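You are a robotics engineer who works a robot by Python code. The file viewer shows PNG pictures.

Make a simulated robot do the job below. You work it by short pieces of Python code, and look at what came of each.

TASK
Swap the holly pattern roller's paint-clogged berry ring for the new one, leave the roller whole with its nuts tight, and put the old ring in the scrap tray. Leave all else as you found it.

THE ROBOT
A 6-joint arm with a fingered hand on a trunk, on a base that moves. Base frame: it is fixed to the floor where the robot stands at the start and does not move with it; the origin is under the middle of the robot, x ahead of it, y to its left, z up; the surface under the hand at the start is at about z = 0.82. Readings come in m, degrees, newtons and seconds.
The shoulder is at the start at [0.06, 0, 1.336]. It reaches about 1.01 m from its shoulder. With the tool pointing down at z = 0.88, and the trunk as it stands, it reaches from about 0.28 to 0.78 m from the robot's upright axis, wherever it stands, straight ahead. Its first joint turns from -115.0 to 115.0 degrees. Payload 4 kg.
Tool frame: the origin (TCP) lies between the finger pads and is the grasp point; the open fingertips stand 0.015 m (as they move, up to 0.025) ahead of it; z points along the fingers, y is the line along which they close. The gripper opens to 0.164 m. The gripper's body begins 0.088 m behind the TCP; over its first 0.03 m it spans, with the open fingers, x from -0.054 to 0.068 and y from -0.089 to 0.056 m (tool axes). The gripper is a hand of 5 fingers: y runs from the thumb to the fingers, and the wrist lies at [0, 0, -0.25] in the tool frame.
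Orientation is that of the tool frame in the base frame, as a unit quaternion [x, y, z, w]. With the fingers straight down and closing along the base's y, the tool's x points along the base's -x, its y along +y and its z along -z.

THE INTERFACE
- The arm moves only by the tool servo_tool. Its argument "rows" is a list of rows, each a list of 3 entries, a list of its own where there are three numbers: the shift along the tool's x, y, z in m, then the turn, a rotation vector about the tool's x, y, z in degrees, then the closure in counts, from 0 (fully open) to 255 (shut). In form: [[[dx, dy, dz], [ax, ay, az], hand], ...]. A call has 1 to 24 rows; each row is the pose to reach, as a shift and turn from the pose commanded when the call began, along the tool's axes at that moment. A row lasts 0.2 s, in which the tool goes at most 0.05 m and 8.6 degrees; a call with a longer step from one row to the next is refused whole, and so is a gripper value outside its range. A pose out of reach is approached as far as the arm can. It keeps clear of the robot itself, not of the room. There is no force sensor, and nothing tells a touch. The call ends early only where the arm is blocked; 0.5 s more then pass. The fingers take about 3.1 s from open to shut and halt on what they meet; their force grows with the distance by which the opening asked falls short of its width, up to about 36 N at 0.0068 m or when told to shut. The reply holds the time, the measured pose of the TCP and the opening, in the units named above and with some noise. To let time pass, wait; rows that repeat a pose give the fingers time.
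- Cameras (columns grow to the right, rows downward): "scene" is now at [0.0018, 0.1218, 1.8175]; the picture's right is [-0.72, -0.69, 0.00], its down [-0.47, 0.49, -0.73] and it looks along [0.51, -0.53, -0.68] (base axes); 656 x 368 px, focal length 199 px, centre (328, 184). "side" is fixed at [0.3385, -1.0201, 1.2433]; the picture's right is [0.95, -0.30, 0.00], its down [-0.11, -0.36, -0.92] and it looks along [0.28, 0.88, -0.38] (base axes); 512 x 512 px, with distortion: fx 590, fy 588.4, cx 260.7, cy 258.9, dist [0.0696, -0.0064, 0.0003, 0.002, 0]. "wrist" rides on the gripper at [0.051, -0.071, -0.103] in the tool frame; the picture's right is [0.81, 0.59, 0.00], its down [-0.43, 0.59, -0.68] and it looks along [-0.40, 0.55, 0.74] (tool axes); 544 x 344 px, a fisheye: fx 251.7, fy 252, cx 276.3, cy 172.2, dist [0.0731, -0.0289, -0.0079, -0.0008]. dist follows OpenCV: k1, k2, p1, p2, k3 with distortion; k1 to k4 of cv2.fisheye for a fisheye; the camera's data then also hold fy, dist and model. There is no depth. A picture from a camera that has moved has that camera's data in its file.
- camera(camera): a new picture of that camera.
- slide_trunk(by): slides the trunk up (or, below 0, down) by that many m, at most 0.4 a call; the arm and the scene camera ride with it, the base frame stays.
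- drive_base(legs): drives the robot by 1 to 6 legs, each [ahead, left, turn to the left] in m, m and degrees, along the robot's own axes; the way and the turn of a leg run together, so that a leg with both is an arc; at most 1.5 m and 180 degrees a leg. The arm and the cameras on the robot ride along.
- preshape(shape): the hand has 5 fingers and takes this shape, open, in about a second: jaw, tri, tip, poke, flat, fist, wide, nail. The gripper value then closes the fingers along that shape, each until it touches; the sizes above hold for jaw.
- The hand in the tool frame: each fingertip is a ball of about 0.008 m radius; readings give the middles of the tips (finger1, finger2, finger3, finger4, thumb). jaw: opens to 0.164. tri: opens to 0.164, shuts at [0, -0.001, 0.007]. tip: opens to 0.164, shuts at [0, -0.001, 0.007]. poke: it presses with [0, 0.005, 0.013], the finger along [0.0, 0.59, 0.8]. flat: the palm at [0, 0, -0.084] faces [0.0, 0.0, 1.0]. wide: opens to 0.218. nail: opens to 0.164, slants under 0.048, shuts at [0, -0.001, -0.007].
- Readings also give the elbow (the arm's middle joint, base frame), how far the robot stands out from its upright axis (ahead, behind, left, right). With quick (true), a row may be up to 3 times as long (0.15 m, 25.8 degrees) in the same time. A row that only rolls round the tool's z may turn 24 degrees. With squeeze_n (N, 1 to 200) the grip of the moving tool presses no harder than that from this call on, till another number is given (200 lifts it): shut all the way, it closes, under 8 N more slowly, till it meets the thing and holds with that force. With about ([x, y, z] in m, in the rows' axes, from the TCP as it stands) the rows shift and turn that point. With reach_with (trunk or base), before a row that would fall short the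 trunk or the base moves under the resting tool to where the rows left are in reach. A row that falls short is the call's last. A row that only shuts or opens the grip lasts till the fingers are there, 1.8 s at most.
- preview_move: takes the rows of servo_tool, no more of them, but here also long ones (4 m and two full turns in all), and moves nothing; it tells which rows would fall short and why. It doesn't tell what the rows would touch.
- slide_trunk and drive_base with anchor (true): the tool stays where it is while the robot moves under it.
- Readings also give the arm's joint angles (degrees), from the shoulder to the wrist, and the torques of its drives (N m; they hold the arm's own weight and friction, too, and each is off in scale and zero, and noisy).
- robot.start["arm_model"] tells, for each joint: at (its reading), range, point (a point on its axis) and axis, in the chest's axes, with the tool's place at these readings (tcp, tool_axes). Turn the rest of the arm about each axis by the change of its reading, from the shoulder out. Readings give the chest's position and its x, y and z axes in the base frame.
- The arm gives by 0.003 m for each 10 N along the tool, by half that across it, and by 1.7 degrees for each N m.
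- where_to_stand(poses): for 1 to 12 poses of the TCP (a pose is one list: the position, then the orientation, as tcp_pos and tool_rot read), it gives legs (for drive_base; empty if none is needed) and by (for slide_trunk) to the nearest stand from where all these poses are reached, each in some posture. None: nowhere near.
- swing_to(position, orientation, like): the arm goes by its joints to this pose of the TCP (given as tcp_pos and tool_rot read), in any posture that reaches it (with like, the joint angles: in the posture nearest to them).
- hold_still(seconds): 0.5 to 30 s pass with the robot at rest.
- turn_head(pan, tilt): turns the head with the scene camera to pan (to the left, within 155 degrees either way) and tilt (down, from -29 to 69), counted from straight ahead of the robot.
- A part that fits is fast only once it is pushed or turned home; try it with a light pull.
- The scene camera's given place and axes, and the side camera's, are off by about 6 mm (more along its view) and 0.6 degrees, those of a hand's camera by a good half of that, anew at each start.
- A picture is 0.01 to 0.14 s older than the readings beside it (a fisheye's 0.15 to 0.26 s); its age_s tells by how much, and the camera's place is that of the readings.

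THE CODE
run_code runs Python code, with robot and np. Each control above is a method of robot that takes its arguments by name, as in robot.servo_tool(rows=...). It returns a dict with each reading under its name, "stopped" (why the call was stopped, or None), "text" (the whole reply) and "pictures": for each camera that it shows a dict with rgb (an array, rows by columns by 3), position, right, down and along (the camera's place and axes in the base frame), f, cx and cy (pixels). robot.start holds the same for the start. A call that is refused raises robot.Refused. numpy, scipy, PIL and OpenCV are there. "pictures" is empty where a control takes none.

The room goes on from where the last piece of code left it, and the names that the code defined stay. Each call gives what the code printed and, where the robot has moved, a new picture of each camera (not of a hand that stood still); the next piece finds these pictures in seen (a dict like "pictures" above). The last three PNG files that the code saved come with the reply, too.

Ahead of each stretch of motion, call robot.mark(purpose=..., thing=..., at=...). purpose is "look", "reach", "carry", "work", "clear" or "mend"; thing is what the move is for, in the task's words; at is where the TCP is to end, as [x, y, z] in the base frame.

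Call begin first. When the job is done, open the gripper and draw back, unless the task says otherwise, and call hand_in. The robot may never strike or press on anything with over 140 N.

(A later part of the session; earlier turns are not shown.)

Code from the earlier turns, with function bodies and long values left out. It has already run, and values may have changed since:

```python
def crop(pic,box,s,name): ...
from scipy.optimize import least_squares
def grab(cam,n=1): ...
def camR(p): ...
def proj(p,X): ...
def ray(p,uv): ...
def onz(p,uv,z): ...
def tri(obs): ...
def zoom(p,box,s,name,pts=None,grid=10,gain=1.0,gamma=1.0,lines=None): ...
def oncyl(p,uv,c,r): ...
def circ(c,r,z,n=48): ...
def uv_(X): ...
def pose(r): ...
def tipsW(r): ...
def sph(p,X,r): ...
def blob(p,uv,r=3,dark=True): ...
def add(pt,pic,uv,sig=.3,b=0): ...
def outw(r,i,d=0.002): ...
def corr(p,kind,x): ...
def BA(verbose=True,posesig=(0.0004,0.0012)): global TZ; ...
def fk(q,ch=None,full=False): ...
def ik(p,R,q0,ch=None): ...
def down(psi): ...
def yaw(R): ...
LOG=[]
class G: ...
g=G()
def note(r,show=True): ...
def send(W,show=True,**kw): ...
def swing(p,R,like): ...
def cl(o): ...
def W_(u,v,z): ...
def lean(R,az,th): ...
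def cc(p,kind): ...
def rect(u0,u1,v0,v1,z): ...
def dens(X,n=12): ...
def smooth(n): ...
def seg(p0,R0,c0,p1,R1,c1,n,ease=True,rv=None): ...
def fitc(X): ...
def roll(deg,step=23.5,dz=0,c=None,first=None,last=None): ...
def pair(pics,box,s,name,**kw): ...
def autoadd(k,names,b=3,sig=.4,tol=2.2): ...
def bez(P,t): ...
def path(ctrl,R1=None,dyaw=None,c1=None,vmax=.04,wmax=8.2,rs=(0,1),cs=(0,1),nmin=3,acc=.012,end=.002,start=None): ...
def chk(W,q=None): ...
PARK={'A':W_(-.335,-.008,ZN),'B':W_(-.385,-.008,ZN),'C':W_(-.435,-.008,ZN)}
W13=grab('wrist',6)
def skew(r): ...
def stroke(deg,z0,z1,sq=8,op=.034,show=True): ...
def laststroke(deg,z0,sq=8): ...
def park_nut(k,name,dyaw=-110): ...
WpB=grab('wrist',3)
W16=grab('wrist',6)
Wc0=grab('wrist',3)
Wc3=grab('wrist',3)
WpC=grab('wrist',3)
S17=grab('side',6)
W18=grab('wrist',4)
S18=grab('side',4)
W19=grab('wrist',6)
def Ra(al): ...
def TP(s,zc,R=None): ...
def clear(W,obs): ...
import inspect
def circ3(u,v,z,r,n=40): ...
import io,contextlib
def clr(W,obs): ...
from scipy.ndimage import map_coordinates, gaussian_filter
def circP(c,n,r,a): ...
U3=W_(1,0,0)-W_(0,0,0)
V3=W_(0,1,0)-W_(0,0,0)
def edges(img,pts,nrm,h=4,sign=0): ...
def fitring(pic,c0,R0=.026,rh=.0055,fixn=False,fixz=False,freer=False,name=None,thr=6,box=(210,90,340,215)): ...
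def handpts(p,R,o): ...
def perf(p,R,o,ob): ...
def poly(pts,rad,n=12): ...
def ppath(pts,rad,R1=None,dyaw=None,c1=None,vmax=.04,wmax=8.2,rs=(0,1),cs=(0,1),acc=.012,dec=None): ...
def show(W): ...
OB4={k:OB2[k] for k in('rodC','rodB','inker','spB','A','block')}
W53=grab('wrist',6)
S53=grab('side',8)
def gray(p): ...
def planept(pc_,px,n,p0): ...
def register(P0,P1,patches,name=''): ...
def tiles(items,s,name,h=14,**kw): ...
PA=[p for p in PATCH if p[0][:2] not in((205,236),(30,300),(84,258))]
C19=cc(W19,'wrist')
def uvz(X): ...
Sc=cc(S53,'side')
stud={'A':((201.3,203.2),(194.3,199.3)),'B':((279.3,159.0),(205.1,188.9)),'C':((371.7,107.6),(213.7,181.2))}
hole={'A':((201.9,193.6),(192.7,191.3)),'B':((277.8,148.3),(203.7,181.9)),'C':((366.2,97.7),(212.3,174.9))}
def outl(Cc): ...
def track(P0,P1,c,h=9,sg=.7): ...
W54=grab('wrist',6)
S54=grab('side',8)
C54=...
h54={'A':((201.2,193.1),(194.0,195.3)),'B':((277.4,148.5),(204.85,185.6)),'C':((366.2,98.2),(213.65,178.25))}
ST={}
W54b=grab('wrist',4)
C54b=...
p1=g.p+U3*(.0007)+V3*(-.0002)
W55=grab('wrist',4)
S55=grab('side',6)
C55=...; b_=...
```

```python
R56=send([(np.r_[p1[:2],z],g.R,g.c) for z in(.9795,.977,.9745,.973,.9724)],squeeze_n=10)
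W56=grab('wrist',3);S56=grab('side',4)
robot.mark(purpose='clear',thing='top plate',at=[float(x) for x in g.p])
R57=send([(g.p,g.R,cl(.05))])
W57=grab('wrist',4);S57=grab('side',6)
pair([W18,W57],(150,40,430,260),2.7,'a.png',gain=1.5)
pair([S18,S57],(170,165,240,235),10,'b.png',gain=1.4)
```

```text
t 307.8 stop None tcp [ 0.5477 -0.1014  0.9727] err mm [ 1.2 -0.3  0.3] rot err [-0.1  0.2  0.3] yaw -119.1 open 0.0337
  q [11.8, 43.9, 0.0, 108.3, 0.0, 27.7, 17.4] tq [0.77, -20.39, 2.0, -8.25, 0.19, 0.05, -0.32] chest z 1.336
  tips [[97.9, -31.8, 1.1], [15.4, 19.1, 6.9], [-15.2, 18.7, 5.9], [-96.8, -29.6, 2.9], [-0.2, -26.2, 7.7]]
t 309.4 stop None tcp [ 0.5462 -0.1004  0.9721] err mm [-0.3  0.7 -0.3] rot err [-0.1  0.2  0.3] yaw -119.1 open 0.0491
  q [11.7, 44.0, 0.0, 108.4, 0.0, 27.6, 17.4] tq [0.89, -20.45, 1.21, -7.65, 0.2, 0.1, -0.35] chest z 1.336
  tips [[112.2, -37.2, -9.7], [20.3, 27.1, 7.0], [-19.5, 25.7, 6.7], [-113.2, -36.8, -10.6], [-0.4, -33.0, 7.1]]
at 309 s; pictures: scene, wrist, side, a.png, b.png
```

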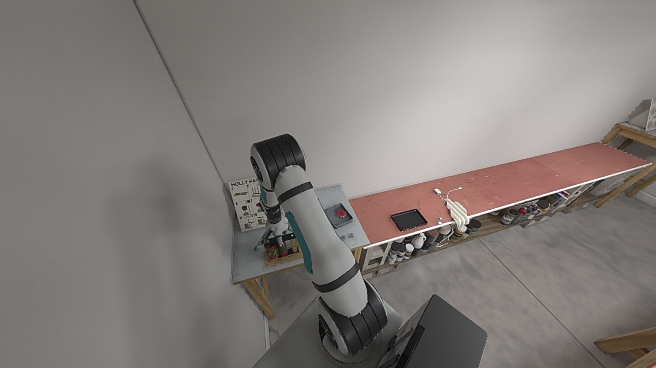

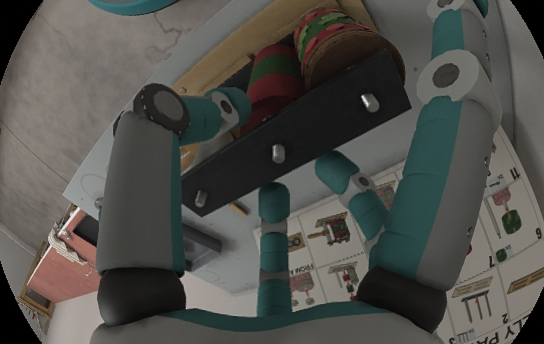

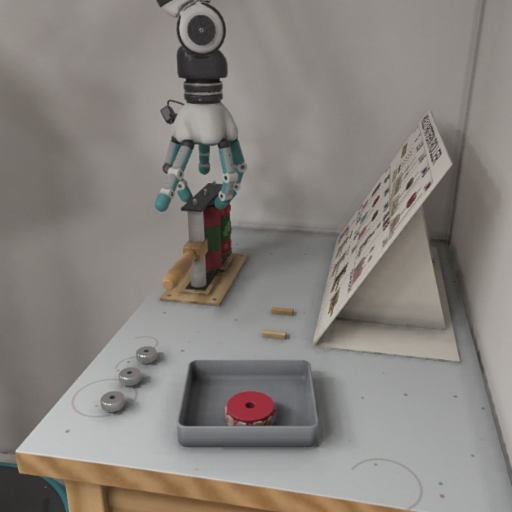

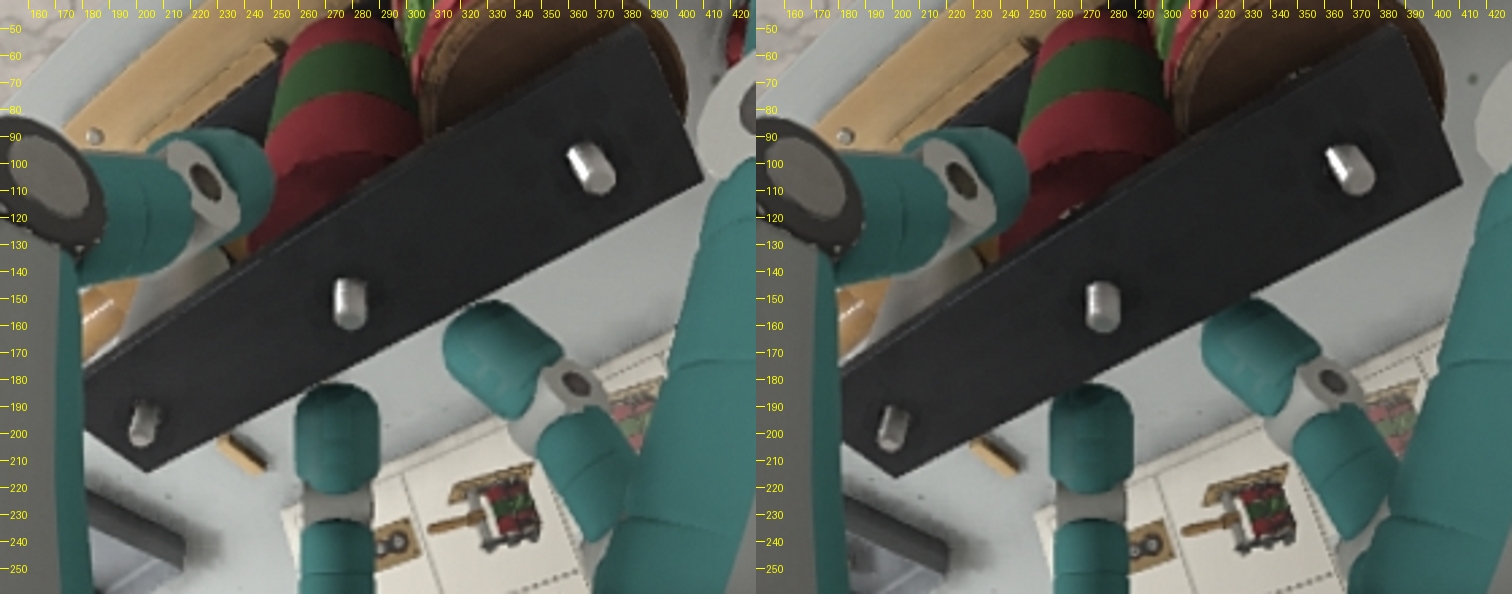

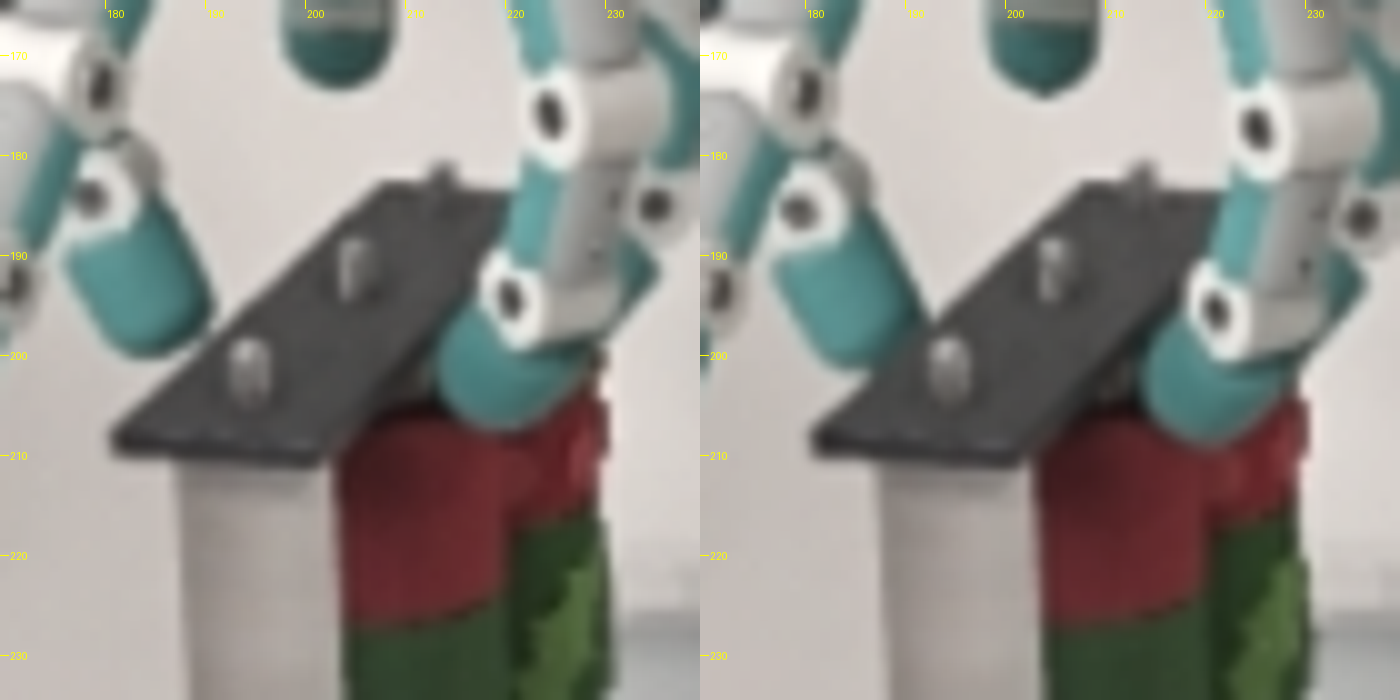

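```python
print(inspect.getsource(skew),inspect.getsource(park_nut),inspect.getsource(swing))
for l in LOG:
    if l['time_s']<200 and l.get('shape')=='jaw':
        p,R=pose(l)
        print(l['time_s'],uvz(p),'yaw %.0f'%yaw(R),'q7',l['joint angles'][6],'t7',l['joint torques'][6],'op',l['opening'],'skew',skew(l),l['stopped'])
print(PARK)
```

```text
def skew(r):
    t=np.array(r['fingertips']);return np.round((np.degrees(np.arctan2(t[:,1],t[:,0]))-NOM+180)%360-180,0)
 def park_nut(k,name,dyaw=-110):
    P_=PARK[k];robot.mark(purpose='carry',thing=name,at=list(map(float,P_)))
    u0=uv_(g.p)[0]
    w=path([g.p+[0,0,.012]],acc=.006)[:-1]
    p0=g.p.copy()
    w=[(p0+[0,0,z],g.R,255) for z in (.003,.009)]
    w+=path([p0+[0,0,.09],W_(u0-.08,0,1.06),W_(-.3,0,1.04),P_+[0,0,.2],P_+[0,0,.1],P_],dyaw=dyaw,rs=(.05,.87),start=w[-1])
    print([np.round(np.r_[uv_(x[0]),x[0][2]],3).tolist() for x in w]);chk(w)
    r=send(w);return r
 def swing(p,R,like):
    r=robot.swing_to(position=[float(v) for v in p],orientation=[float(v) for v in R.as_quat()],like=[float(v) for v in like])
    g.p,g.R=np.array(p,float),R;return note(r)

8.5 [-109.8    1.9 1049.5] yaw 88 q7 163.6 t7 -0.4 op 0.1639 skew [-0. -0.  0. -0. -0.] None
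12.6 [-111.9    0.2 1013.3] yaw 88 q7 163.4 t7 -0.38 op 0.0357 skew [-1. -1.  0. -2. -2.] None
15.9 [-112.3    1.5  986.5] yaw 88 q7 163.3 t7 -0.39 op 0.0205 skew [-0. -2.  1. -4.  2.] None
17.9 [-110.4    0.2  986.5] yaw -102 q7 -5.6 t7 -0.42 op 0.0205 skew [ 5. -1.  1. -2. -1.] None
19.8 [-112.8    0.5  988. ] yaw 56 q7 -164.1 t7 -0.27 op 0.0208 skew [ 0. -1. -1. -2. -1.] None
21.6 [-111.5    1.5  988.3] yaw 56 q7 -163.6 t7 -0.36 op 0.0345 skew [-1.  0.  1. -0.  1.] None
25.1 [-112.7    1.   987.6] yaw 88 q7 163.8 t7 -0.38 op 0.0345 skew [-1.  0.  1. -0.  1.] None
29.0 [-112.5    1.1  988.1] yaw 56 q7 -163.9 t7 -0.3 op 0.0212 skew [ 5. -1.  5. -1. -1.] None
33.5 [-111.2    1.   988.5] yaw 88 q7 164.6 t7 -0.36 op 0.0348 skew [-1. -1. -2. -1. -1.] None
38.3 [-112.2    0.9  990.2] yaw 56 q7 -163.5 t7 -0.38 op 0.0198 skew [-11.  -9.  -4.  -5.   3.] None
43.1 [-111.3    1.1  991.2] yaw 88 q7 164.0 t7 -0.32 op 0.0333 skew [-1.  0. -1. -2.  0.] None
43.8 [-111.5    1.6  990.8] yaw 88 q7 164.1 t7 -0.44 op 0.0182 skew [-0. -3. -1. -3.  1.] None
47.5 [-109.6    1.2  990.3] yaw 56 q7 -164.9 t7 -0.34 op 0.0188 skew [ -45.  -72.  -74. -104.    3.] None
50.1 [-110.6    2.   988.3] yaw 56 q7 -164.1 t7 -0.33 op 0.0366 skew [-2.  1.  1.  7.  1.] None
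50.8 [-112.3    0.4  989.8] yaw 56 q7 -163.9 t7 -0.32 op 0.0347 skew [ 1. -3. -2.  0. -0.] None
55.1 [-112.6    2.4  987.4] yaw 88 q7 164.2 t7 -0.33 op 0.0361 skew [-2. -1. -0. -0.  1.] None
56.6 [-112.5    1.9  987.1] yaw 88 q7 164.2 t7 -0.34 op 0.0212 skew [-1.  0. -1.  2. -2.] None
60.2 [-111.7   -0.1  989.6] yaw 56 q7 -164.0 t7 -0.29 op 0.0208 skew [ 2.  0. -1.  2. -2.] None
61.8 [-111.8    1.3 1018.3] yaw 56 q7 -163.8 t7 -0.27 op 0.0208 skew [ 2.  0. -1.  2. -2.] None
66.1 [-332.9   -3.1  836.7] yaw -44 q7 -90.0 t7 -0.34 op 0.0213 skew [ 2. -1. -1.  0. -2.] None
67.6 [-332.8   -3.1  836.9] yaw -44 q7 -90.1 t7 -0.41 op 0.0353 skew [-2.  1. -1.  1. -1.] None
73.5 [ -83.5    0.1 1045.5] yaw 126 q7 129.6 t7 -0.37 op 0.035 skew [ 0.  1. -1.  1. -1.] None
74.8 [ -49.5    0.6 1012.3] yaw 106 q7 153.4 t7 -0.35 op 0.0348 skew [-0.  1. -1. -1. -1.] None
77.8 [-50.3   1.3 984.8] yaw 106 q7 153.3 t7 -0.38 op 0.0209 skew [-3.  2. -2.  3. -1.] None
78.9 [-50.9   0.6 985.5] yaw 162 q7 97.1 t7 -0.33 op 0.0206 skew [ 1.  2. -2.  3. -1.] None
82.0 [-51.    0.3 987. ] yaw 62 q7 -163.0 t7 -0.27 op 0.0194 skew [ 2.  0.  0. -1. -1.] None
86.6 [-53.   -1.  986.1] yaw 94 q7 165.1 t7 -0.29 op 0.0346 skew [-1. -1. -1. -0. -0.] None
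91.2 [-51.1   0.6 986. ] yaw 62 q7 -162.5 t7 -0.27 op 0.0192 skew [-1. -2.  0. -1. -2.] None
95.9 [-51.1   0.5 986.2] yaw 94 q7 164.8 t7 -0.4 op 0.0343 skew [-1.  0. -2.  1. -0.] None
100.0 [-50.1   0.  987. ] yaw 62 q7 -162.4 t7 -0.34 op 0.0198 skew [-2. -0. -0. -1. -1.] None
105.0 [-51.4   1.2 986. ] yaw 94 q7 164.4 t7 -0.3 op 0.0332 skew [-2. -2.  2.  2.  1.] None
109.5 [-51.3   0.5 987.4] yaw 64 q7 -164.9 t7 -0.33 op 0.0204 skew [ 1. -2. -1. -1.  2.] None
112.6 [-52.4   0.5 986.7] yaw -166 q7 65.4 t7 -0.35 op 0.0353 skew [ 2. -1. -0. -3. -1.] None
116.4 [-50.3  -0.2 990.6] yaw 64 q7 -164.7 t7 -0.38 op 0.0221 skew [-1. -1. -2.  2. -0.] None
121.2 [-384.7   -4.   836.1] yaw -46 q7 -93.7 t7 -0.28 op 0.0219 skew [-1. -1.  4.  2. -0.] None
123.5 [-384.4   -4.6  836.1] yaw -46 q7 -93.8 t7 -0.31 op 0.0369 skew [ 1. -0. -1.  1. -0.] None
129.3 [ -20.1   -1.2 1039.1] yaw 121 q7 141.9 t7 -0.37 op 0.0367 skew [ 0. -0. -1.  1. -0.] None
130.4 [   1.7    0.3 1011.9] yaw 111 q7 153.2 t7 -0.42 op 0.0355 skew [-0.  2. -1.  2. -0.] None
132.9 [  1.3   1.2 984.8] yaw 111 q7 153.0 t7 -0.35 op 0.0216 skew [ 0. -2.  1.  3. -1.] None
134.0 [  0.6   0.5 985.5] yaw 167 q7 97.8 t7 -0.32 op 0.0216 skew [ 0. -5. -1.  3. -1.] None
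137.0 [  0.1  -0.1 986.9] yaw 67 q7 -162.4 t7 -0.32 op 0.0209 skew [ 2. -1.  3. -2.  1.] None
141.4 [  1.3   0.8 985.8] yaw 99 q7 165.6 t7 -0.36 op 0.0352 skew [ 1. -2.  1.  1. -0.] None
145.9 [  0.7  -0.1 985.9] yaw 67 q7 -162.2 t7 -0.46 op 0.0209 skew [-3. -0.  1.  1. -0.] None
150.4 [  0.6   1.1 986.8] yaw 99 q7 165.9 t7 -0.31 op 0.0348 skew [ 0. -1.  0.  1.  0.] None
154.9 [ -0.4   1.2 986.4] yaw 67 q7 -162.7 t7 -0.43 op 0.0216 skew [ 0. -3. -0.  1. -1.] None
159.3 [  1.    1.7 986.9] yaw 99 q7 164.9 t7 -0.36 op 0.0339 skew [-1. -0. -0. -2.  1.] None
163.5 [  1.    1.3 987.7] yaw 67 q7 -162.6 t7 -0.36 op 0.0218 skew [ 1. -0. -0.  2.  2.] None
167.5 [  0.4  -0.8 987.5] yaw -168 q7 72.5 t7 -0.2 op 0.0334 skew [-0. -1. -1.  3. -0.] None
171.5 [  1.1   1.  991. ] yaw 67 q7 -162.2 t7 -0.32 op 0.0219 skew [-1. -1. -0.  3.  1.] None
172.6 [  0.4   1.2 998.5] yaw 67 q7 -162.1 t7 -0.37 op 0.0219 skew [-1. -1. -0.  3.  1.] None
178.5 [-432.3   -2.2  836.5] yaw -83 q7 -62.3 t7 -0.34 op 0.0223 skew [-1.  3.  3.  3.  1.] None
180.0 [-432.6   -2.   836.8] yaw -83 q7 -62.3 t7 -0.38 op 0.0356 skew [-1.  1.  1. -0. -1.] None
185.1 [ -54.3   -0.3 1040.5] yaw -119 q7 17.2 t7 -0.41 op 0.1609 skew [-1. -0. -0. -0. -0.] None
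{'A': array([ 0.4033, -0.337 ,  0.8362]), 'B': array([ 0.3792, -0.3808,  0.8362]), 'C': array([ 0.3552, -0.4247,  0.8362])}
at 309 s; pictures: none, as the robot has not moved
```

```python
pair([S17,S57],(90,335,170,425),8,'a.png',gain=1.2)
for k,c,z in(('A',(146.2,351.0),.8355),('B',(129.6,372.8),.8355),('C',(112.0,397.3),.8355)):
    q=blob(S57,c,3);X=onz(cc(S57,'side'),q,z);print(k,np.round(q,1),uvz(X),uvz(PARK[k]))
print([ (n,type(globals()[n])) for n in('WpB','RpB','WpC','RpC','Wc3','Wc0','W13','W14','W16','Sc3','HC','HB')])
pair([W16,Wc0,Wc3],(190,60,360,230),3,'b.png',gain=1.3)
pair([W13,WpB,WpC],(190,60,360,230),3,'c.png',gain=1.3)
```

```text
A [145.7 350.5] [-333.8   -1.3  835.5] [-333.1   -4.3  836.2]
B [129.  372.2] [-385.3   -2.1  835.5] [-383.1   -3.6  836.2]
C [111.8 397. ] [-436.6   -0.7  835.5] [-433.1   -3.   836.2]
[('WpB', <class 'dict'>), ('RpB', <class 'dict'>), ('WpC', <class 'dict'>), ('RpC', <class 'dict'>), ('Wc3', <class 'dict'>), ('Wc0', <class 'dict'>), ('W13', <class 'dict'>), ('W14', <class 'dict'>), ('W16', <class 'dict'>), ('Sc3', <class 'dict'>), ('HC', <class 'list'>), ('HB', <class 'list'>)]
at 309 s; pictures: a.png, b.png, c.png
```

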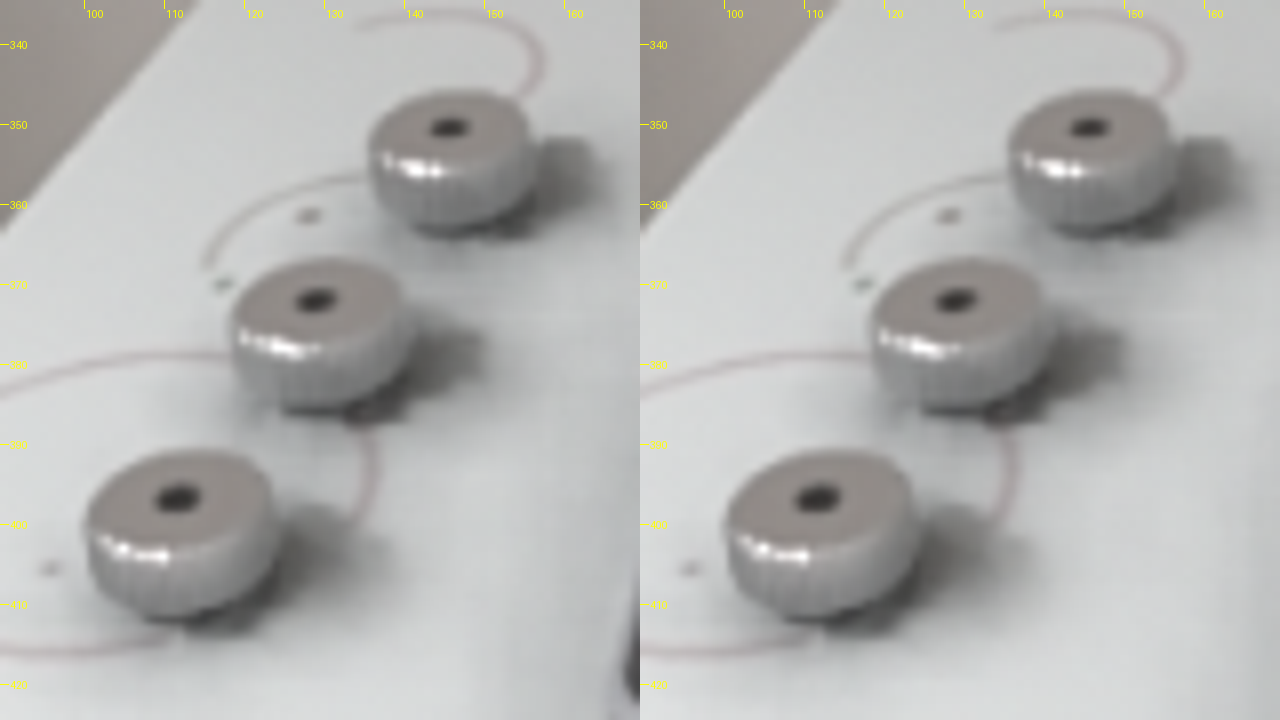

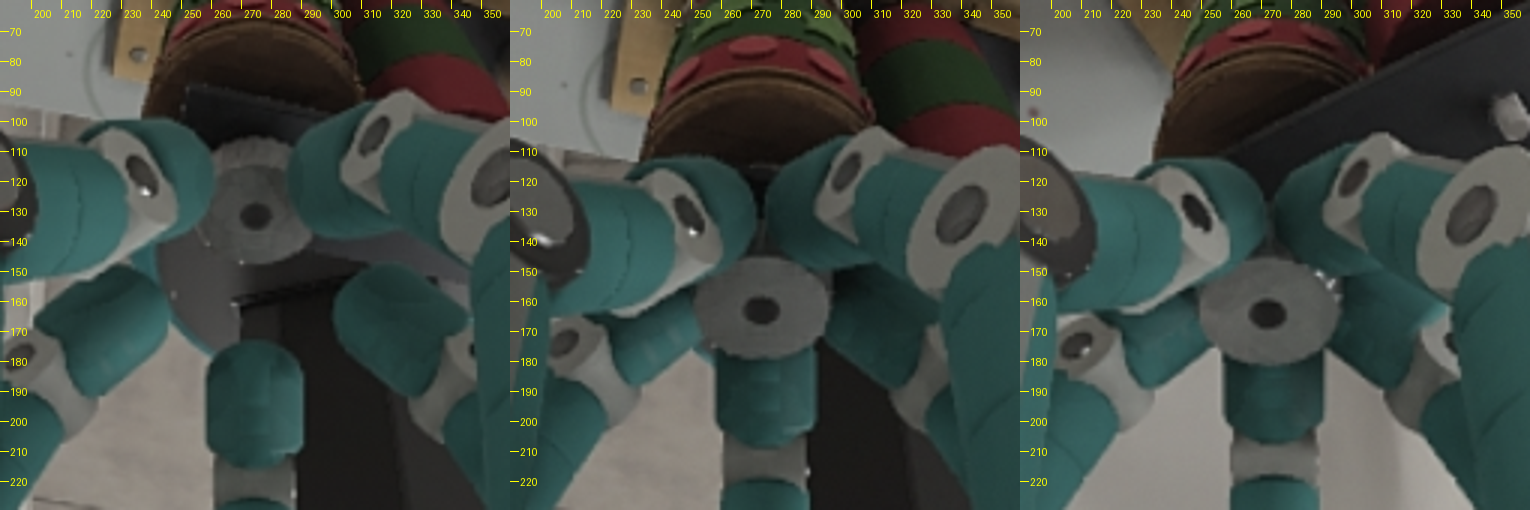

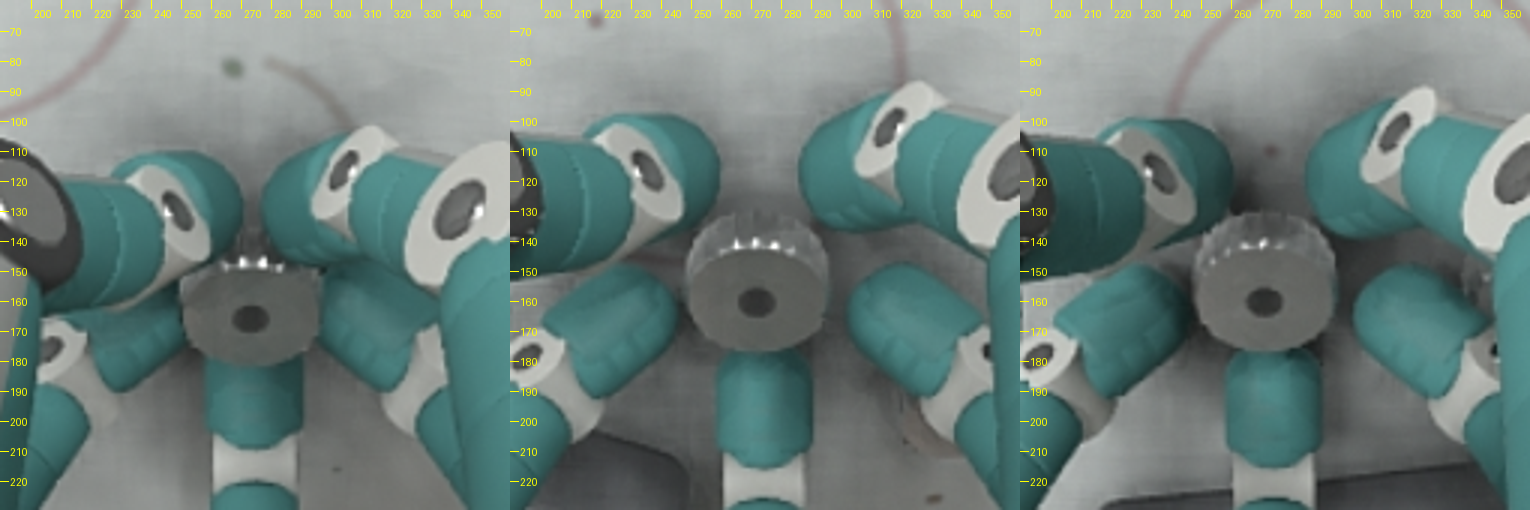

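```python
def Ry(y): return down(y)
print(yaw(down(-83)),yaw(g.R))
PNc=np.r_[PARK['C'][:2],.8354]
robot.mark(purpose='reach',thing='nut of the pattern rod',at=[float(x) for x in PNc])
mid=W_(-.16,0,1.035)
W1_=ppath([np.r_[g.p[:2],1.035],mid],[.04],R1=down(-108),rs=(.4,1),c1=cl(.075),cs=(.35,1),vmax=.04,acc=.012,dec=.012)
IDLE=[.117,-.006]
print(clr(W1_[2:],OB4))
send(W1_,show=False)
r=robot.preshape(shape='jaw');g.c=0;note(r)
W2_=ppath([W_(-.433,-.003,1.0),PNc],[.13],R1=down(-83),rs=(0,.7),c1=cl(.036),cs=(0,.85),vmax=.04,acc=.012,dec=.005)
show(W2_)
```

```text
-83.0 -119.35999815261512
{'rodC': 56, 'rodB': 38, 'inker': 55, 'spB': 48, 'A': 38, 'block': 99, 'stackC': 63, 'handle': 107, 'table': 188, 'wall': 156, 'card': 237}
t 312.2 stop None tcp [ 0.4926 -0.1879  1.0354] err mm [0.4 0.6 0.4] rot err [ 0.   0.  -0.1] yaw -108.1 open 0.1546
  q [23.6, 33.1, 0.0, 115.3, 0.1, 31.5, -5.4] tq [0.58, -17.7, 1.75, -8.28, 0.26, 0.12, -0.4] chest z 1.336
  tips [[85.5, -27.9, 5.2], [51.1, 71.5, 7.1], [-52.1, 72.0, 7.2], [-86.8, -28.2, 6.2], [0.0, -88.8, 6.9]]
[-0.1669 -0.0001] 1.0341 -107 4
[-0.1846 -0.0003] 1.0318 -106 15
[-0.21   -0.0005] 1.0286 -103 30
[-0.2358 -0.0008] 1.0253 -101 45
[-0.2615 -0.0011] 1.022 -99 60
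[-0.2872 -0.0014] 1.0187 -96 76
[-0.3129 -0.0017] 1.015 -94 91
[-0.3382 -0.002 ] 1.0092 -92 106
[-0.3624 -0.0022] 1.0001 -89 121
[-0.3844 -0.0025] 0.9865 -87 137
[-0.4031 -0.0027] 0.9685 -85 152
[-0.4172 -0.0028] 0.9468 -83 167
[-0.4262 -0.0029] 0.9226 -83 182
[-0.4312 -0.003 ] 0.8976 -83 197
[-0.4328 -0.003 ] 0.8761 -83 199
[-0.4331 -0.003 ] 0.859 -83 199
[-0.4331 -0.003 ] 0.8465 -83 199
[-0.4331 -0.003 ] 0.8387 -83 199
[-0.4331 -0.003 ] 0.8354 -83 199
at 312 s; pictures: scene, wrist, side
```

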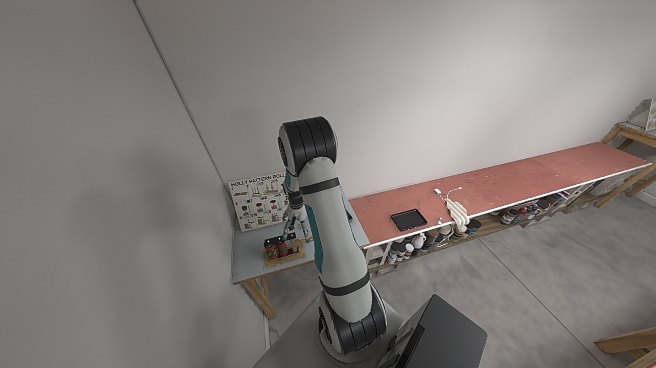

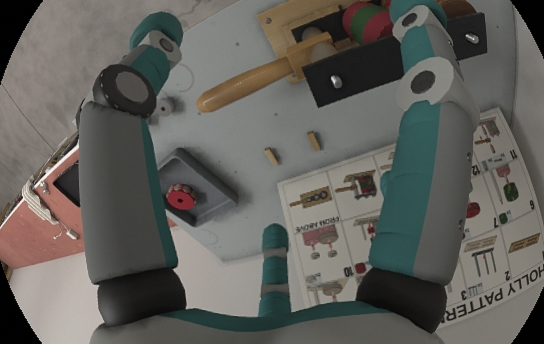

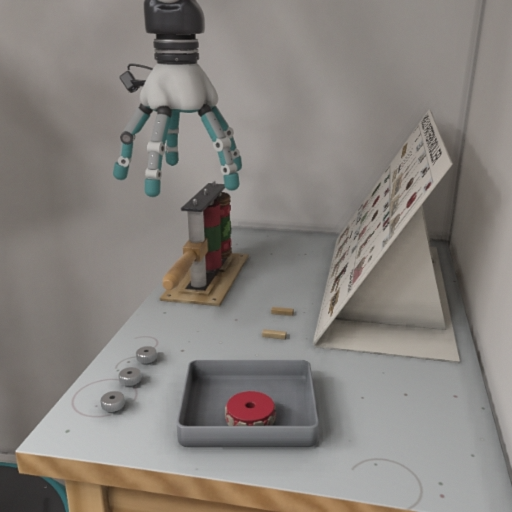

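```python
R58=send(W2_)
W58=grab('wrist',3);S58=grab('side',3)
print(blob(W58,(272,162),7))
pair([WpC,W58],(190,80,360,230),4,'a.png',gain=1.3)
zoom(S58,(60,330,180,440),7,'b.png')
```

```text
t 317.2 stop None tcp [ 0.3543 -0.4253  0.8368] err mm [-0.9 -0.6  1.4] rot err [ 0.1  0.1 -0.1] yaw -83.1 open 0.0356
  q [55.2, 64.9, 0.0, 94.2, 0.0, 21.0, -62.2] tq [-0.34, -21.12, 1.25, -5.47, 0.24, 0.29, -0.32] chest z 1.3371
  tips [[24.6, -7.6, 6.3], [14.9, 20.7, 6.4], [-15.8, 19.8, 6.6], [-25.0, -8.1, 6.9], [0.7, -25.7, 6.9]]
(np.float64(271.3902413395751), np.float64(161.40448583563858))
at 317 s; pictures: scene, wrist, side, a.png, b.png
```

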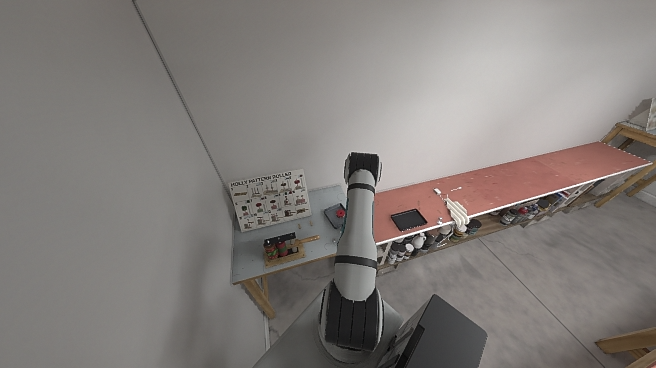

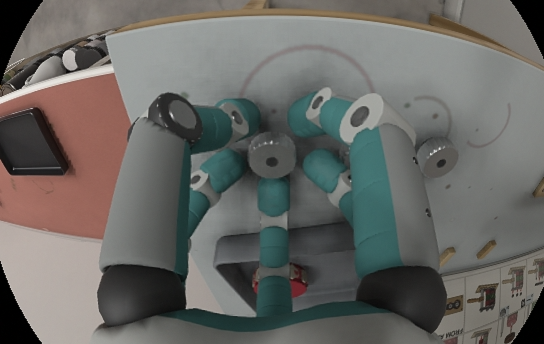

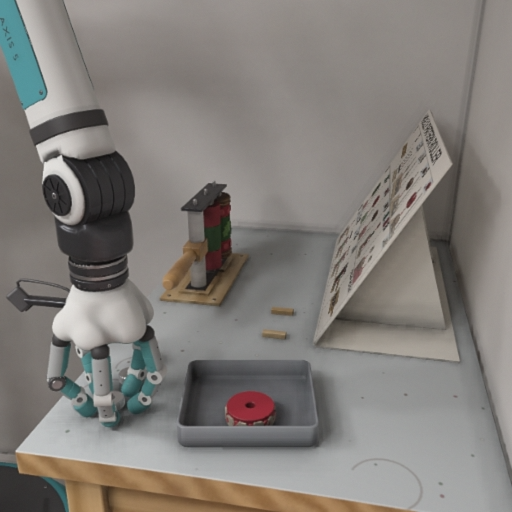

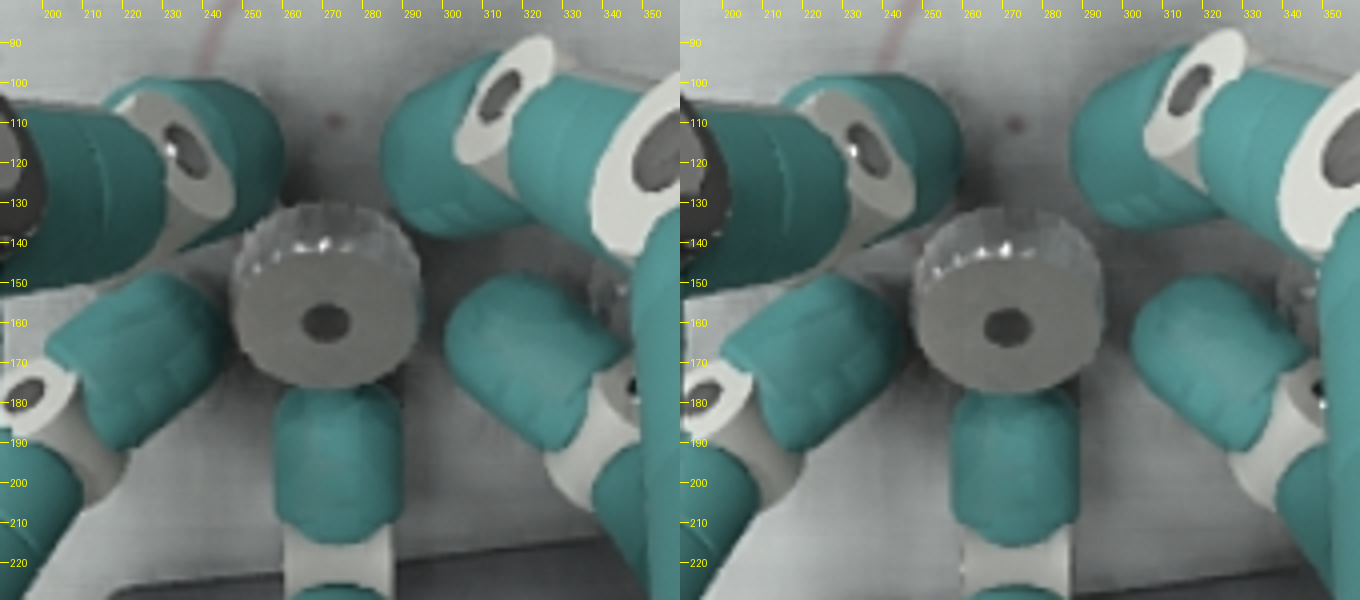

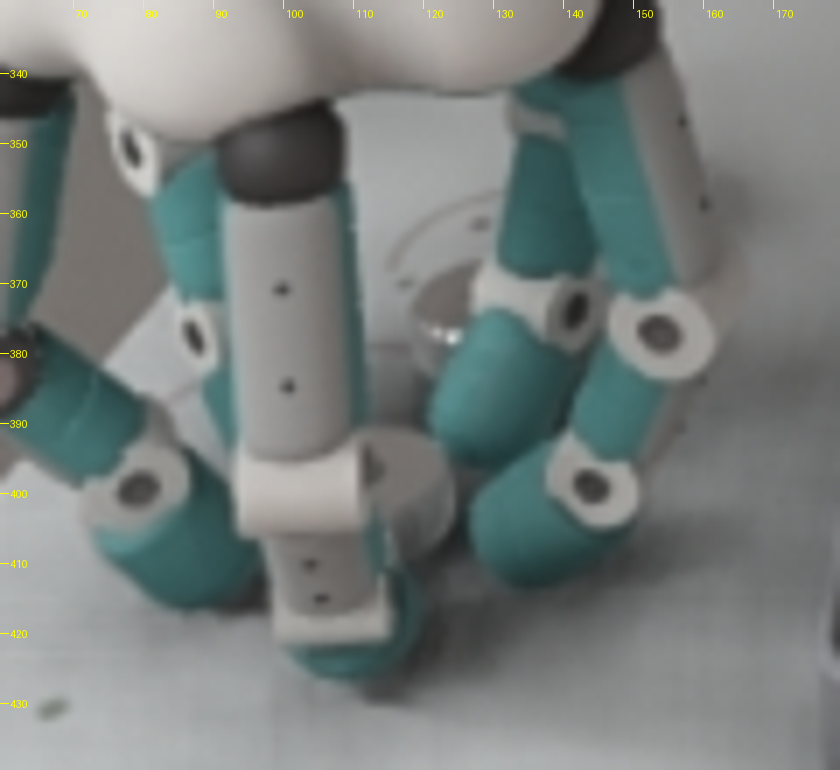

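```python
R59=send([(g.p,g.R,255)],squeeze_n=8)
W59=grab('wrist',3);print(skew(R59),blob(W59,(273,162),7))
SC=np.array([.5716,-.0488]);hv=np.r_[SC,1.007]
Ws=ppath([np.r_[g.p[:2],1.03],W_(-.15,0,1.05),np.r_[SC,1.045],hv],[.13,.1,.04],dyaw=152,rs=(.08,.9),vmax=.042,acc=.008,dec=.004)
show(Ws);Q=chk(Ws)
if .017<R59['opening']<.025:
    robot.mark(purpose='carry',thing='nut of the pattern rod',at=[float(SC[0]),float(SC[1]),.99])
    R60=send(Ws,squeeze_n=8)
    W60=grab('wrist',6);S60=grab('side',8);print(skew(R60),blob(W60,(273,162),7))
    pair([Wc3,W60],(190,50,390,220),3.8,'a.png',gain=1.6)
    zoom(S60,(180,140,250,210),13,'b.png',gain=1.3)
```

```text
t 317.9 stop None tcp [ 0.3542 -0.4249  0.8371] err mm [-1.  -0.2  1.7] rot err [ 0.2  0.  -0.1] yaw -83.1 open 0.0226
  q [55.2, 64.9, 0.0, 94.2, 0.0, 21.0, -62.2] tq [-0.3, -21.13, 1.8, -5.75, 0.31, 0.22, -0.39] chest z 1.3371
  tips [[18.6, -6.2, 7.4], [12.5, 15.7, 6.9], [-12.0, 17.4, 6.9], [-19.1, -6.3, 6.6], [0.0, -19.3, 7.7]]
[-0. -3. -1.  0.  0.] (np.float64(269.78858850341396), np.float64(162.02971880017188))
[-0.4331 -0.003 ] 0.8406 -83 255
[-0.4331 -0.003 ] 0.8534 -83 255
[-0.4331 -0.003 ] 0.8738 -83 255
[-0.4331 -0.003 ] 0.8997 -78 255
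[-0.4315 -0.0029] 0.9257 -70 255
[-0.4265 -0.0029] 0.9512 -62 255
[-0.4173 -0.0028] 0.9755 -54 255
[-0.4027 -0.0026] 0.997 -46 255
[-0.3834 -0.0024] 1.0144 -38 255
[-0.3605 -0.0022] 1.0266 -30 255
[-0.3356 -0.0019] 1.0343 -23 255
[-0.3099 -0.0017] 1.0384 -15 255
[-0.2839 -0.0014] 1.0405 -7 255
[-0.2579 -0.0011] 1.0424 1 255
[-0.2319 -0.0009] 1.0441 9 255
[-0.2059 -0.0006] 1.0456 17 255
[-0.1799 -0.0004] 1.0468 25 255
[-0.1538 -0.0002] 1.0477 33 255
[-0.1277 -0.0001] 1.0481 41 255
[-0.1017  0.0001] 1.0481 49 255
[-0.0756  0.0001] 1.0475 57 255
[-0.0502  0.0002] 1.0467 65 255
[-0.0284  0.0002] 1.045 69 255
[-0.0119  0.0002] 1.038 69 255
[-0.0032  0.0003] 1.0268 69 255
[-0.0002  0.0003] 1.0167 69 255
[0.0005 0.0003] 1.01 69 255
[0.0006 0.0003] 1.007 69 255
rows 28 q min [   5.   32.    0.   94.   -0.   21. -167.] max [ 55.  65.   0. 116.   0.  35. -62.] end [   5.   42.    0.  106.    0.   33. -164.]
t 325.2 stop None tcp [ 0.5709 -0.0501  1.0063] err mm [-0.7 -1.3 -0.7] rot err [ 0.   0.2 -0. ] yaw 69.0 open 0.0217
  q [5.6, 41.0, 0.0, 106.2, 0.0, 32.8, -164.6] tq [0.75, -20.34, 1.79, -9.09, 0.26, -0.03, -0.28] chest z 1.3367
  tips [[16.7, -6.3, 5.3], [11.3, 15.6, 5.8], [-11.1, 15.5, 6.4], [-17.3, -6.2, 6.8], [0.2, -18.0, 6.5]]
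[-3.  0. -0.  2.  1.] (np.float64(273.5541001240406), np.float64(162.2737897945332))
at 325 s; pictures: scene, wrist, side, a.png, b.png
```

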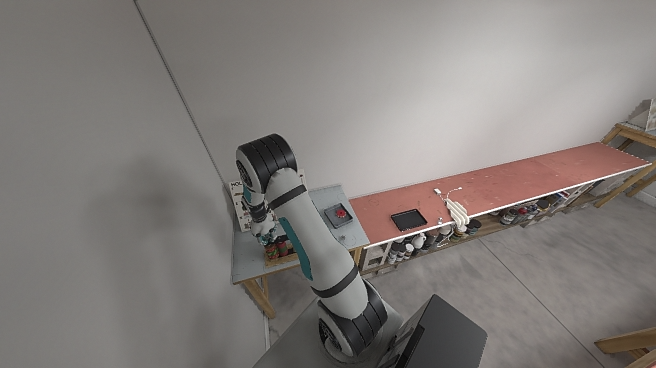

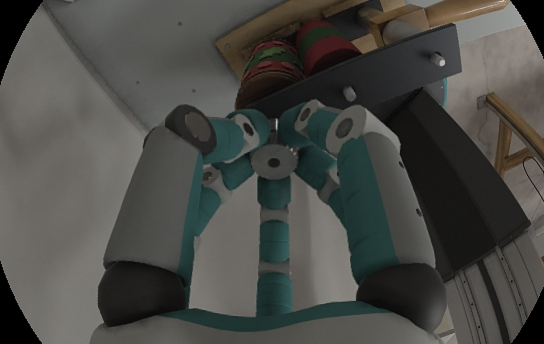

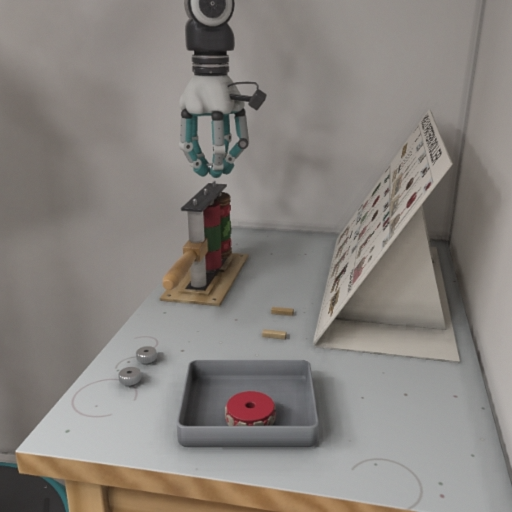

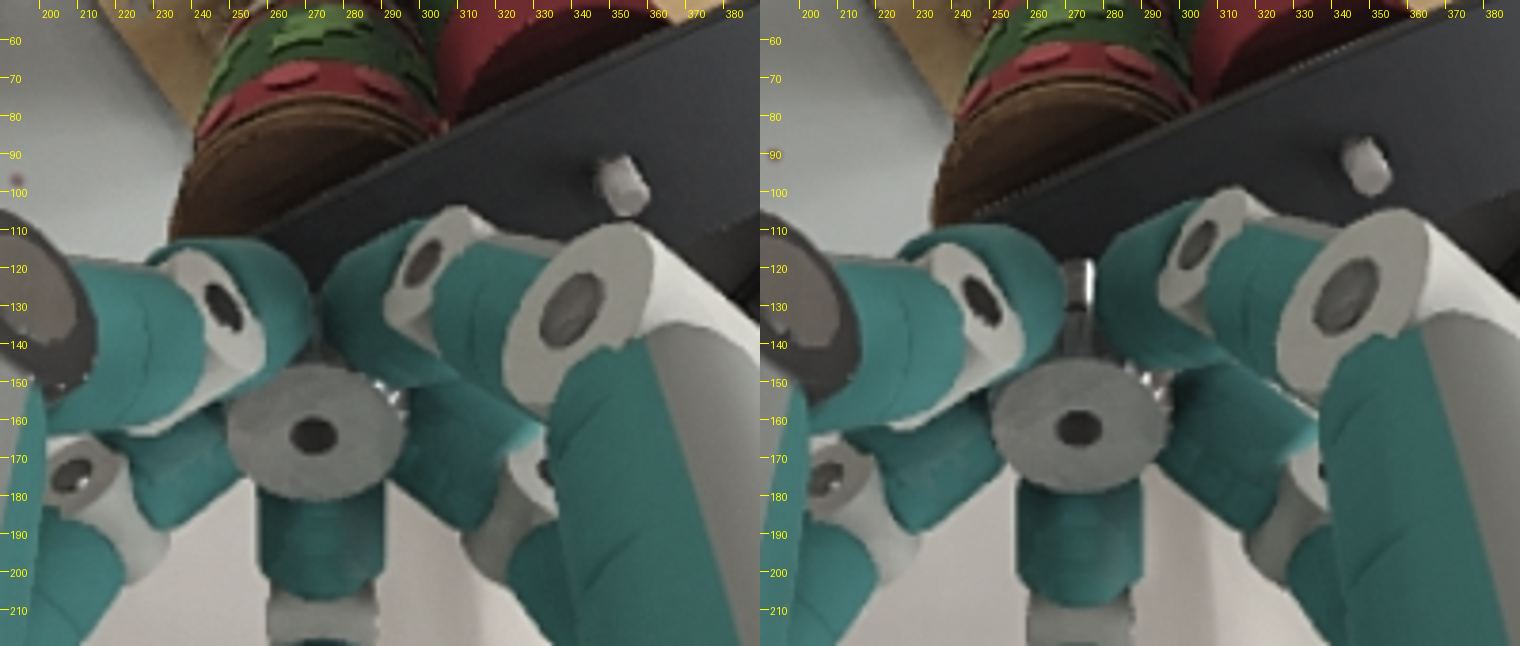

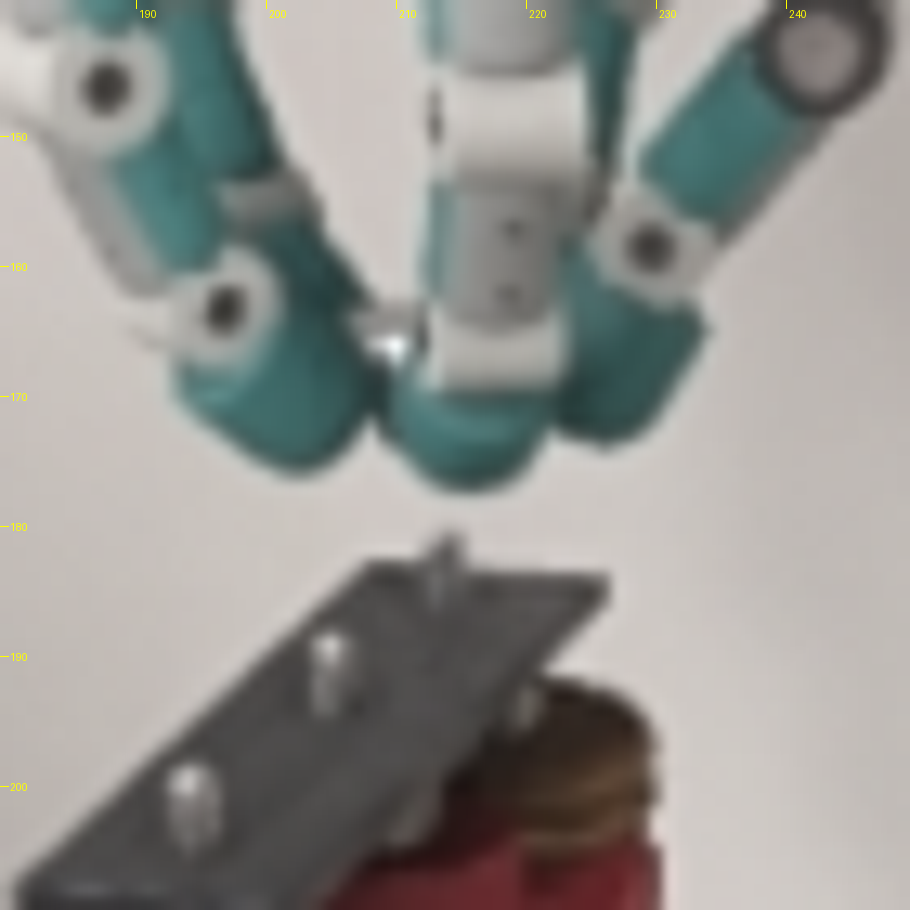

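```python
tiles([(W60,(274,128)),(W60,(349,93)),(W60,(438,59)),(W60,(455,27)),(W60,(460,72)),(W60,(274,162))],15,'a.png',h=16,gain=2,gamma=.8)
tiles([(W57,(386,52)),(W57,(410,107)),(W57,(202,214)),(S60,(208,184)),(S60,(226,185)),(S60,(184,208))],15,'b.png',h=16,gain=1.6,gamma=.8)
```

```text
at 325 s; pictures: a.png, b.png
```

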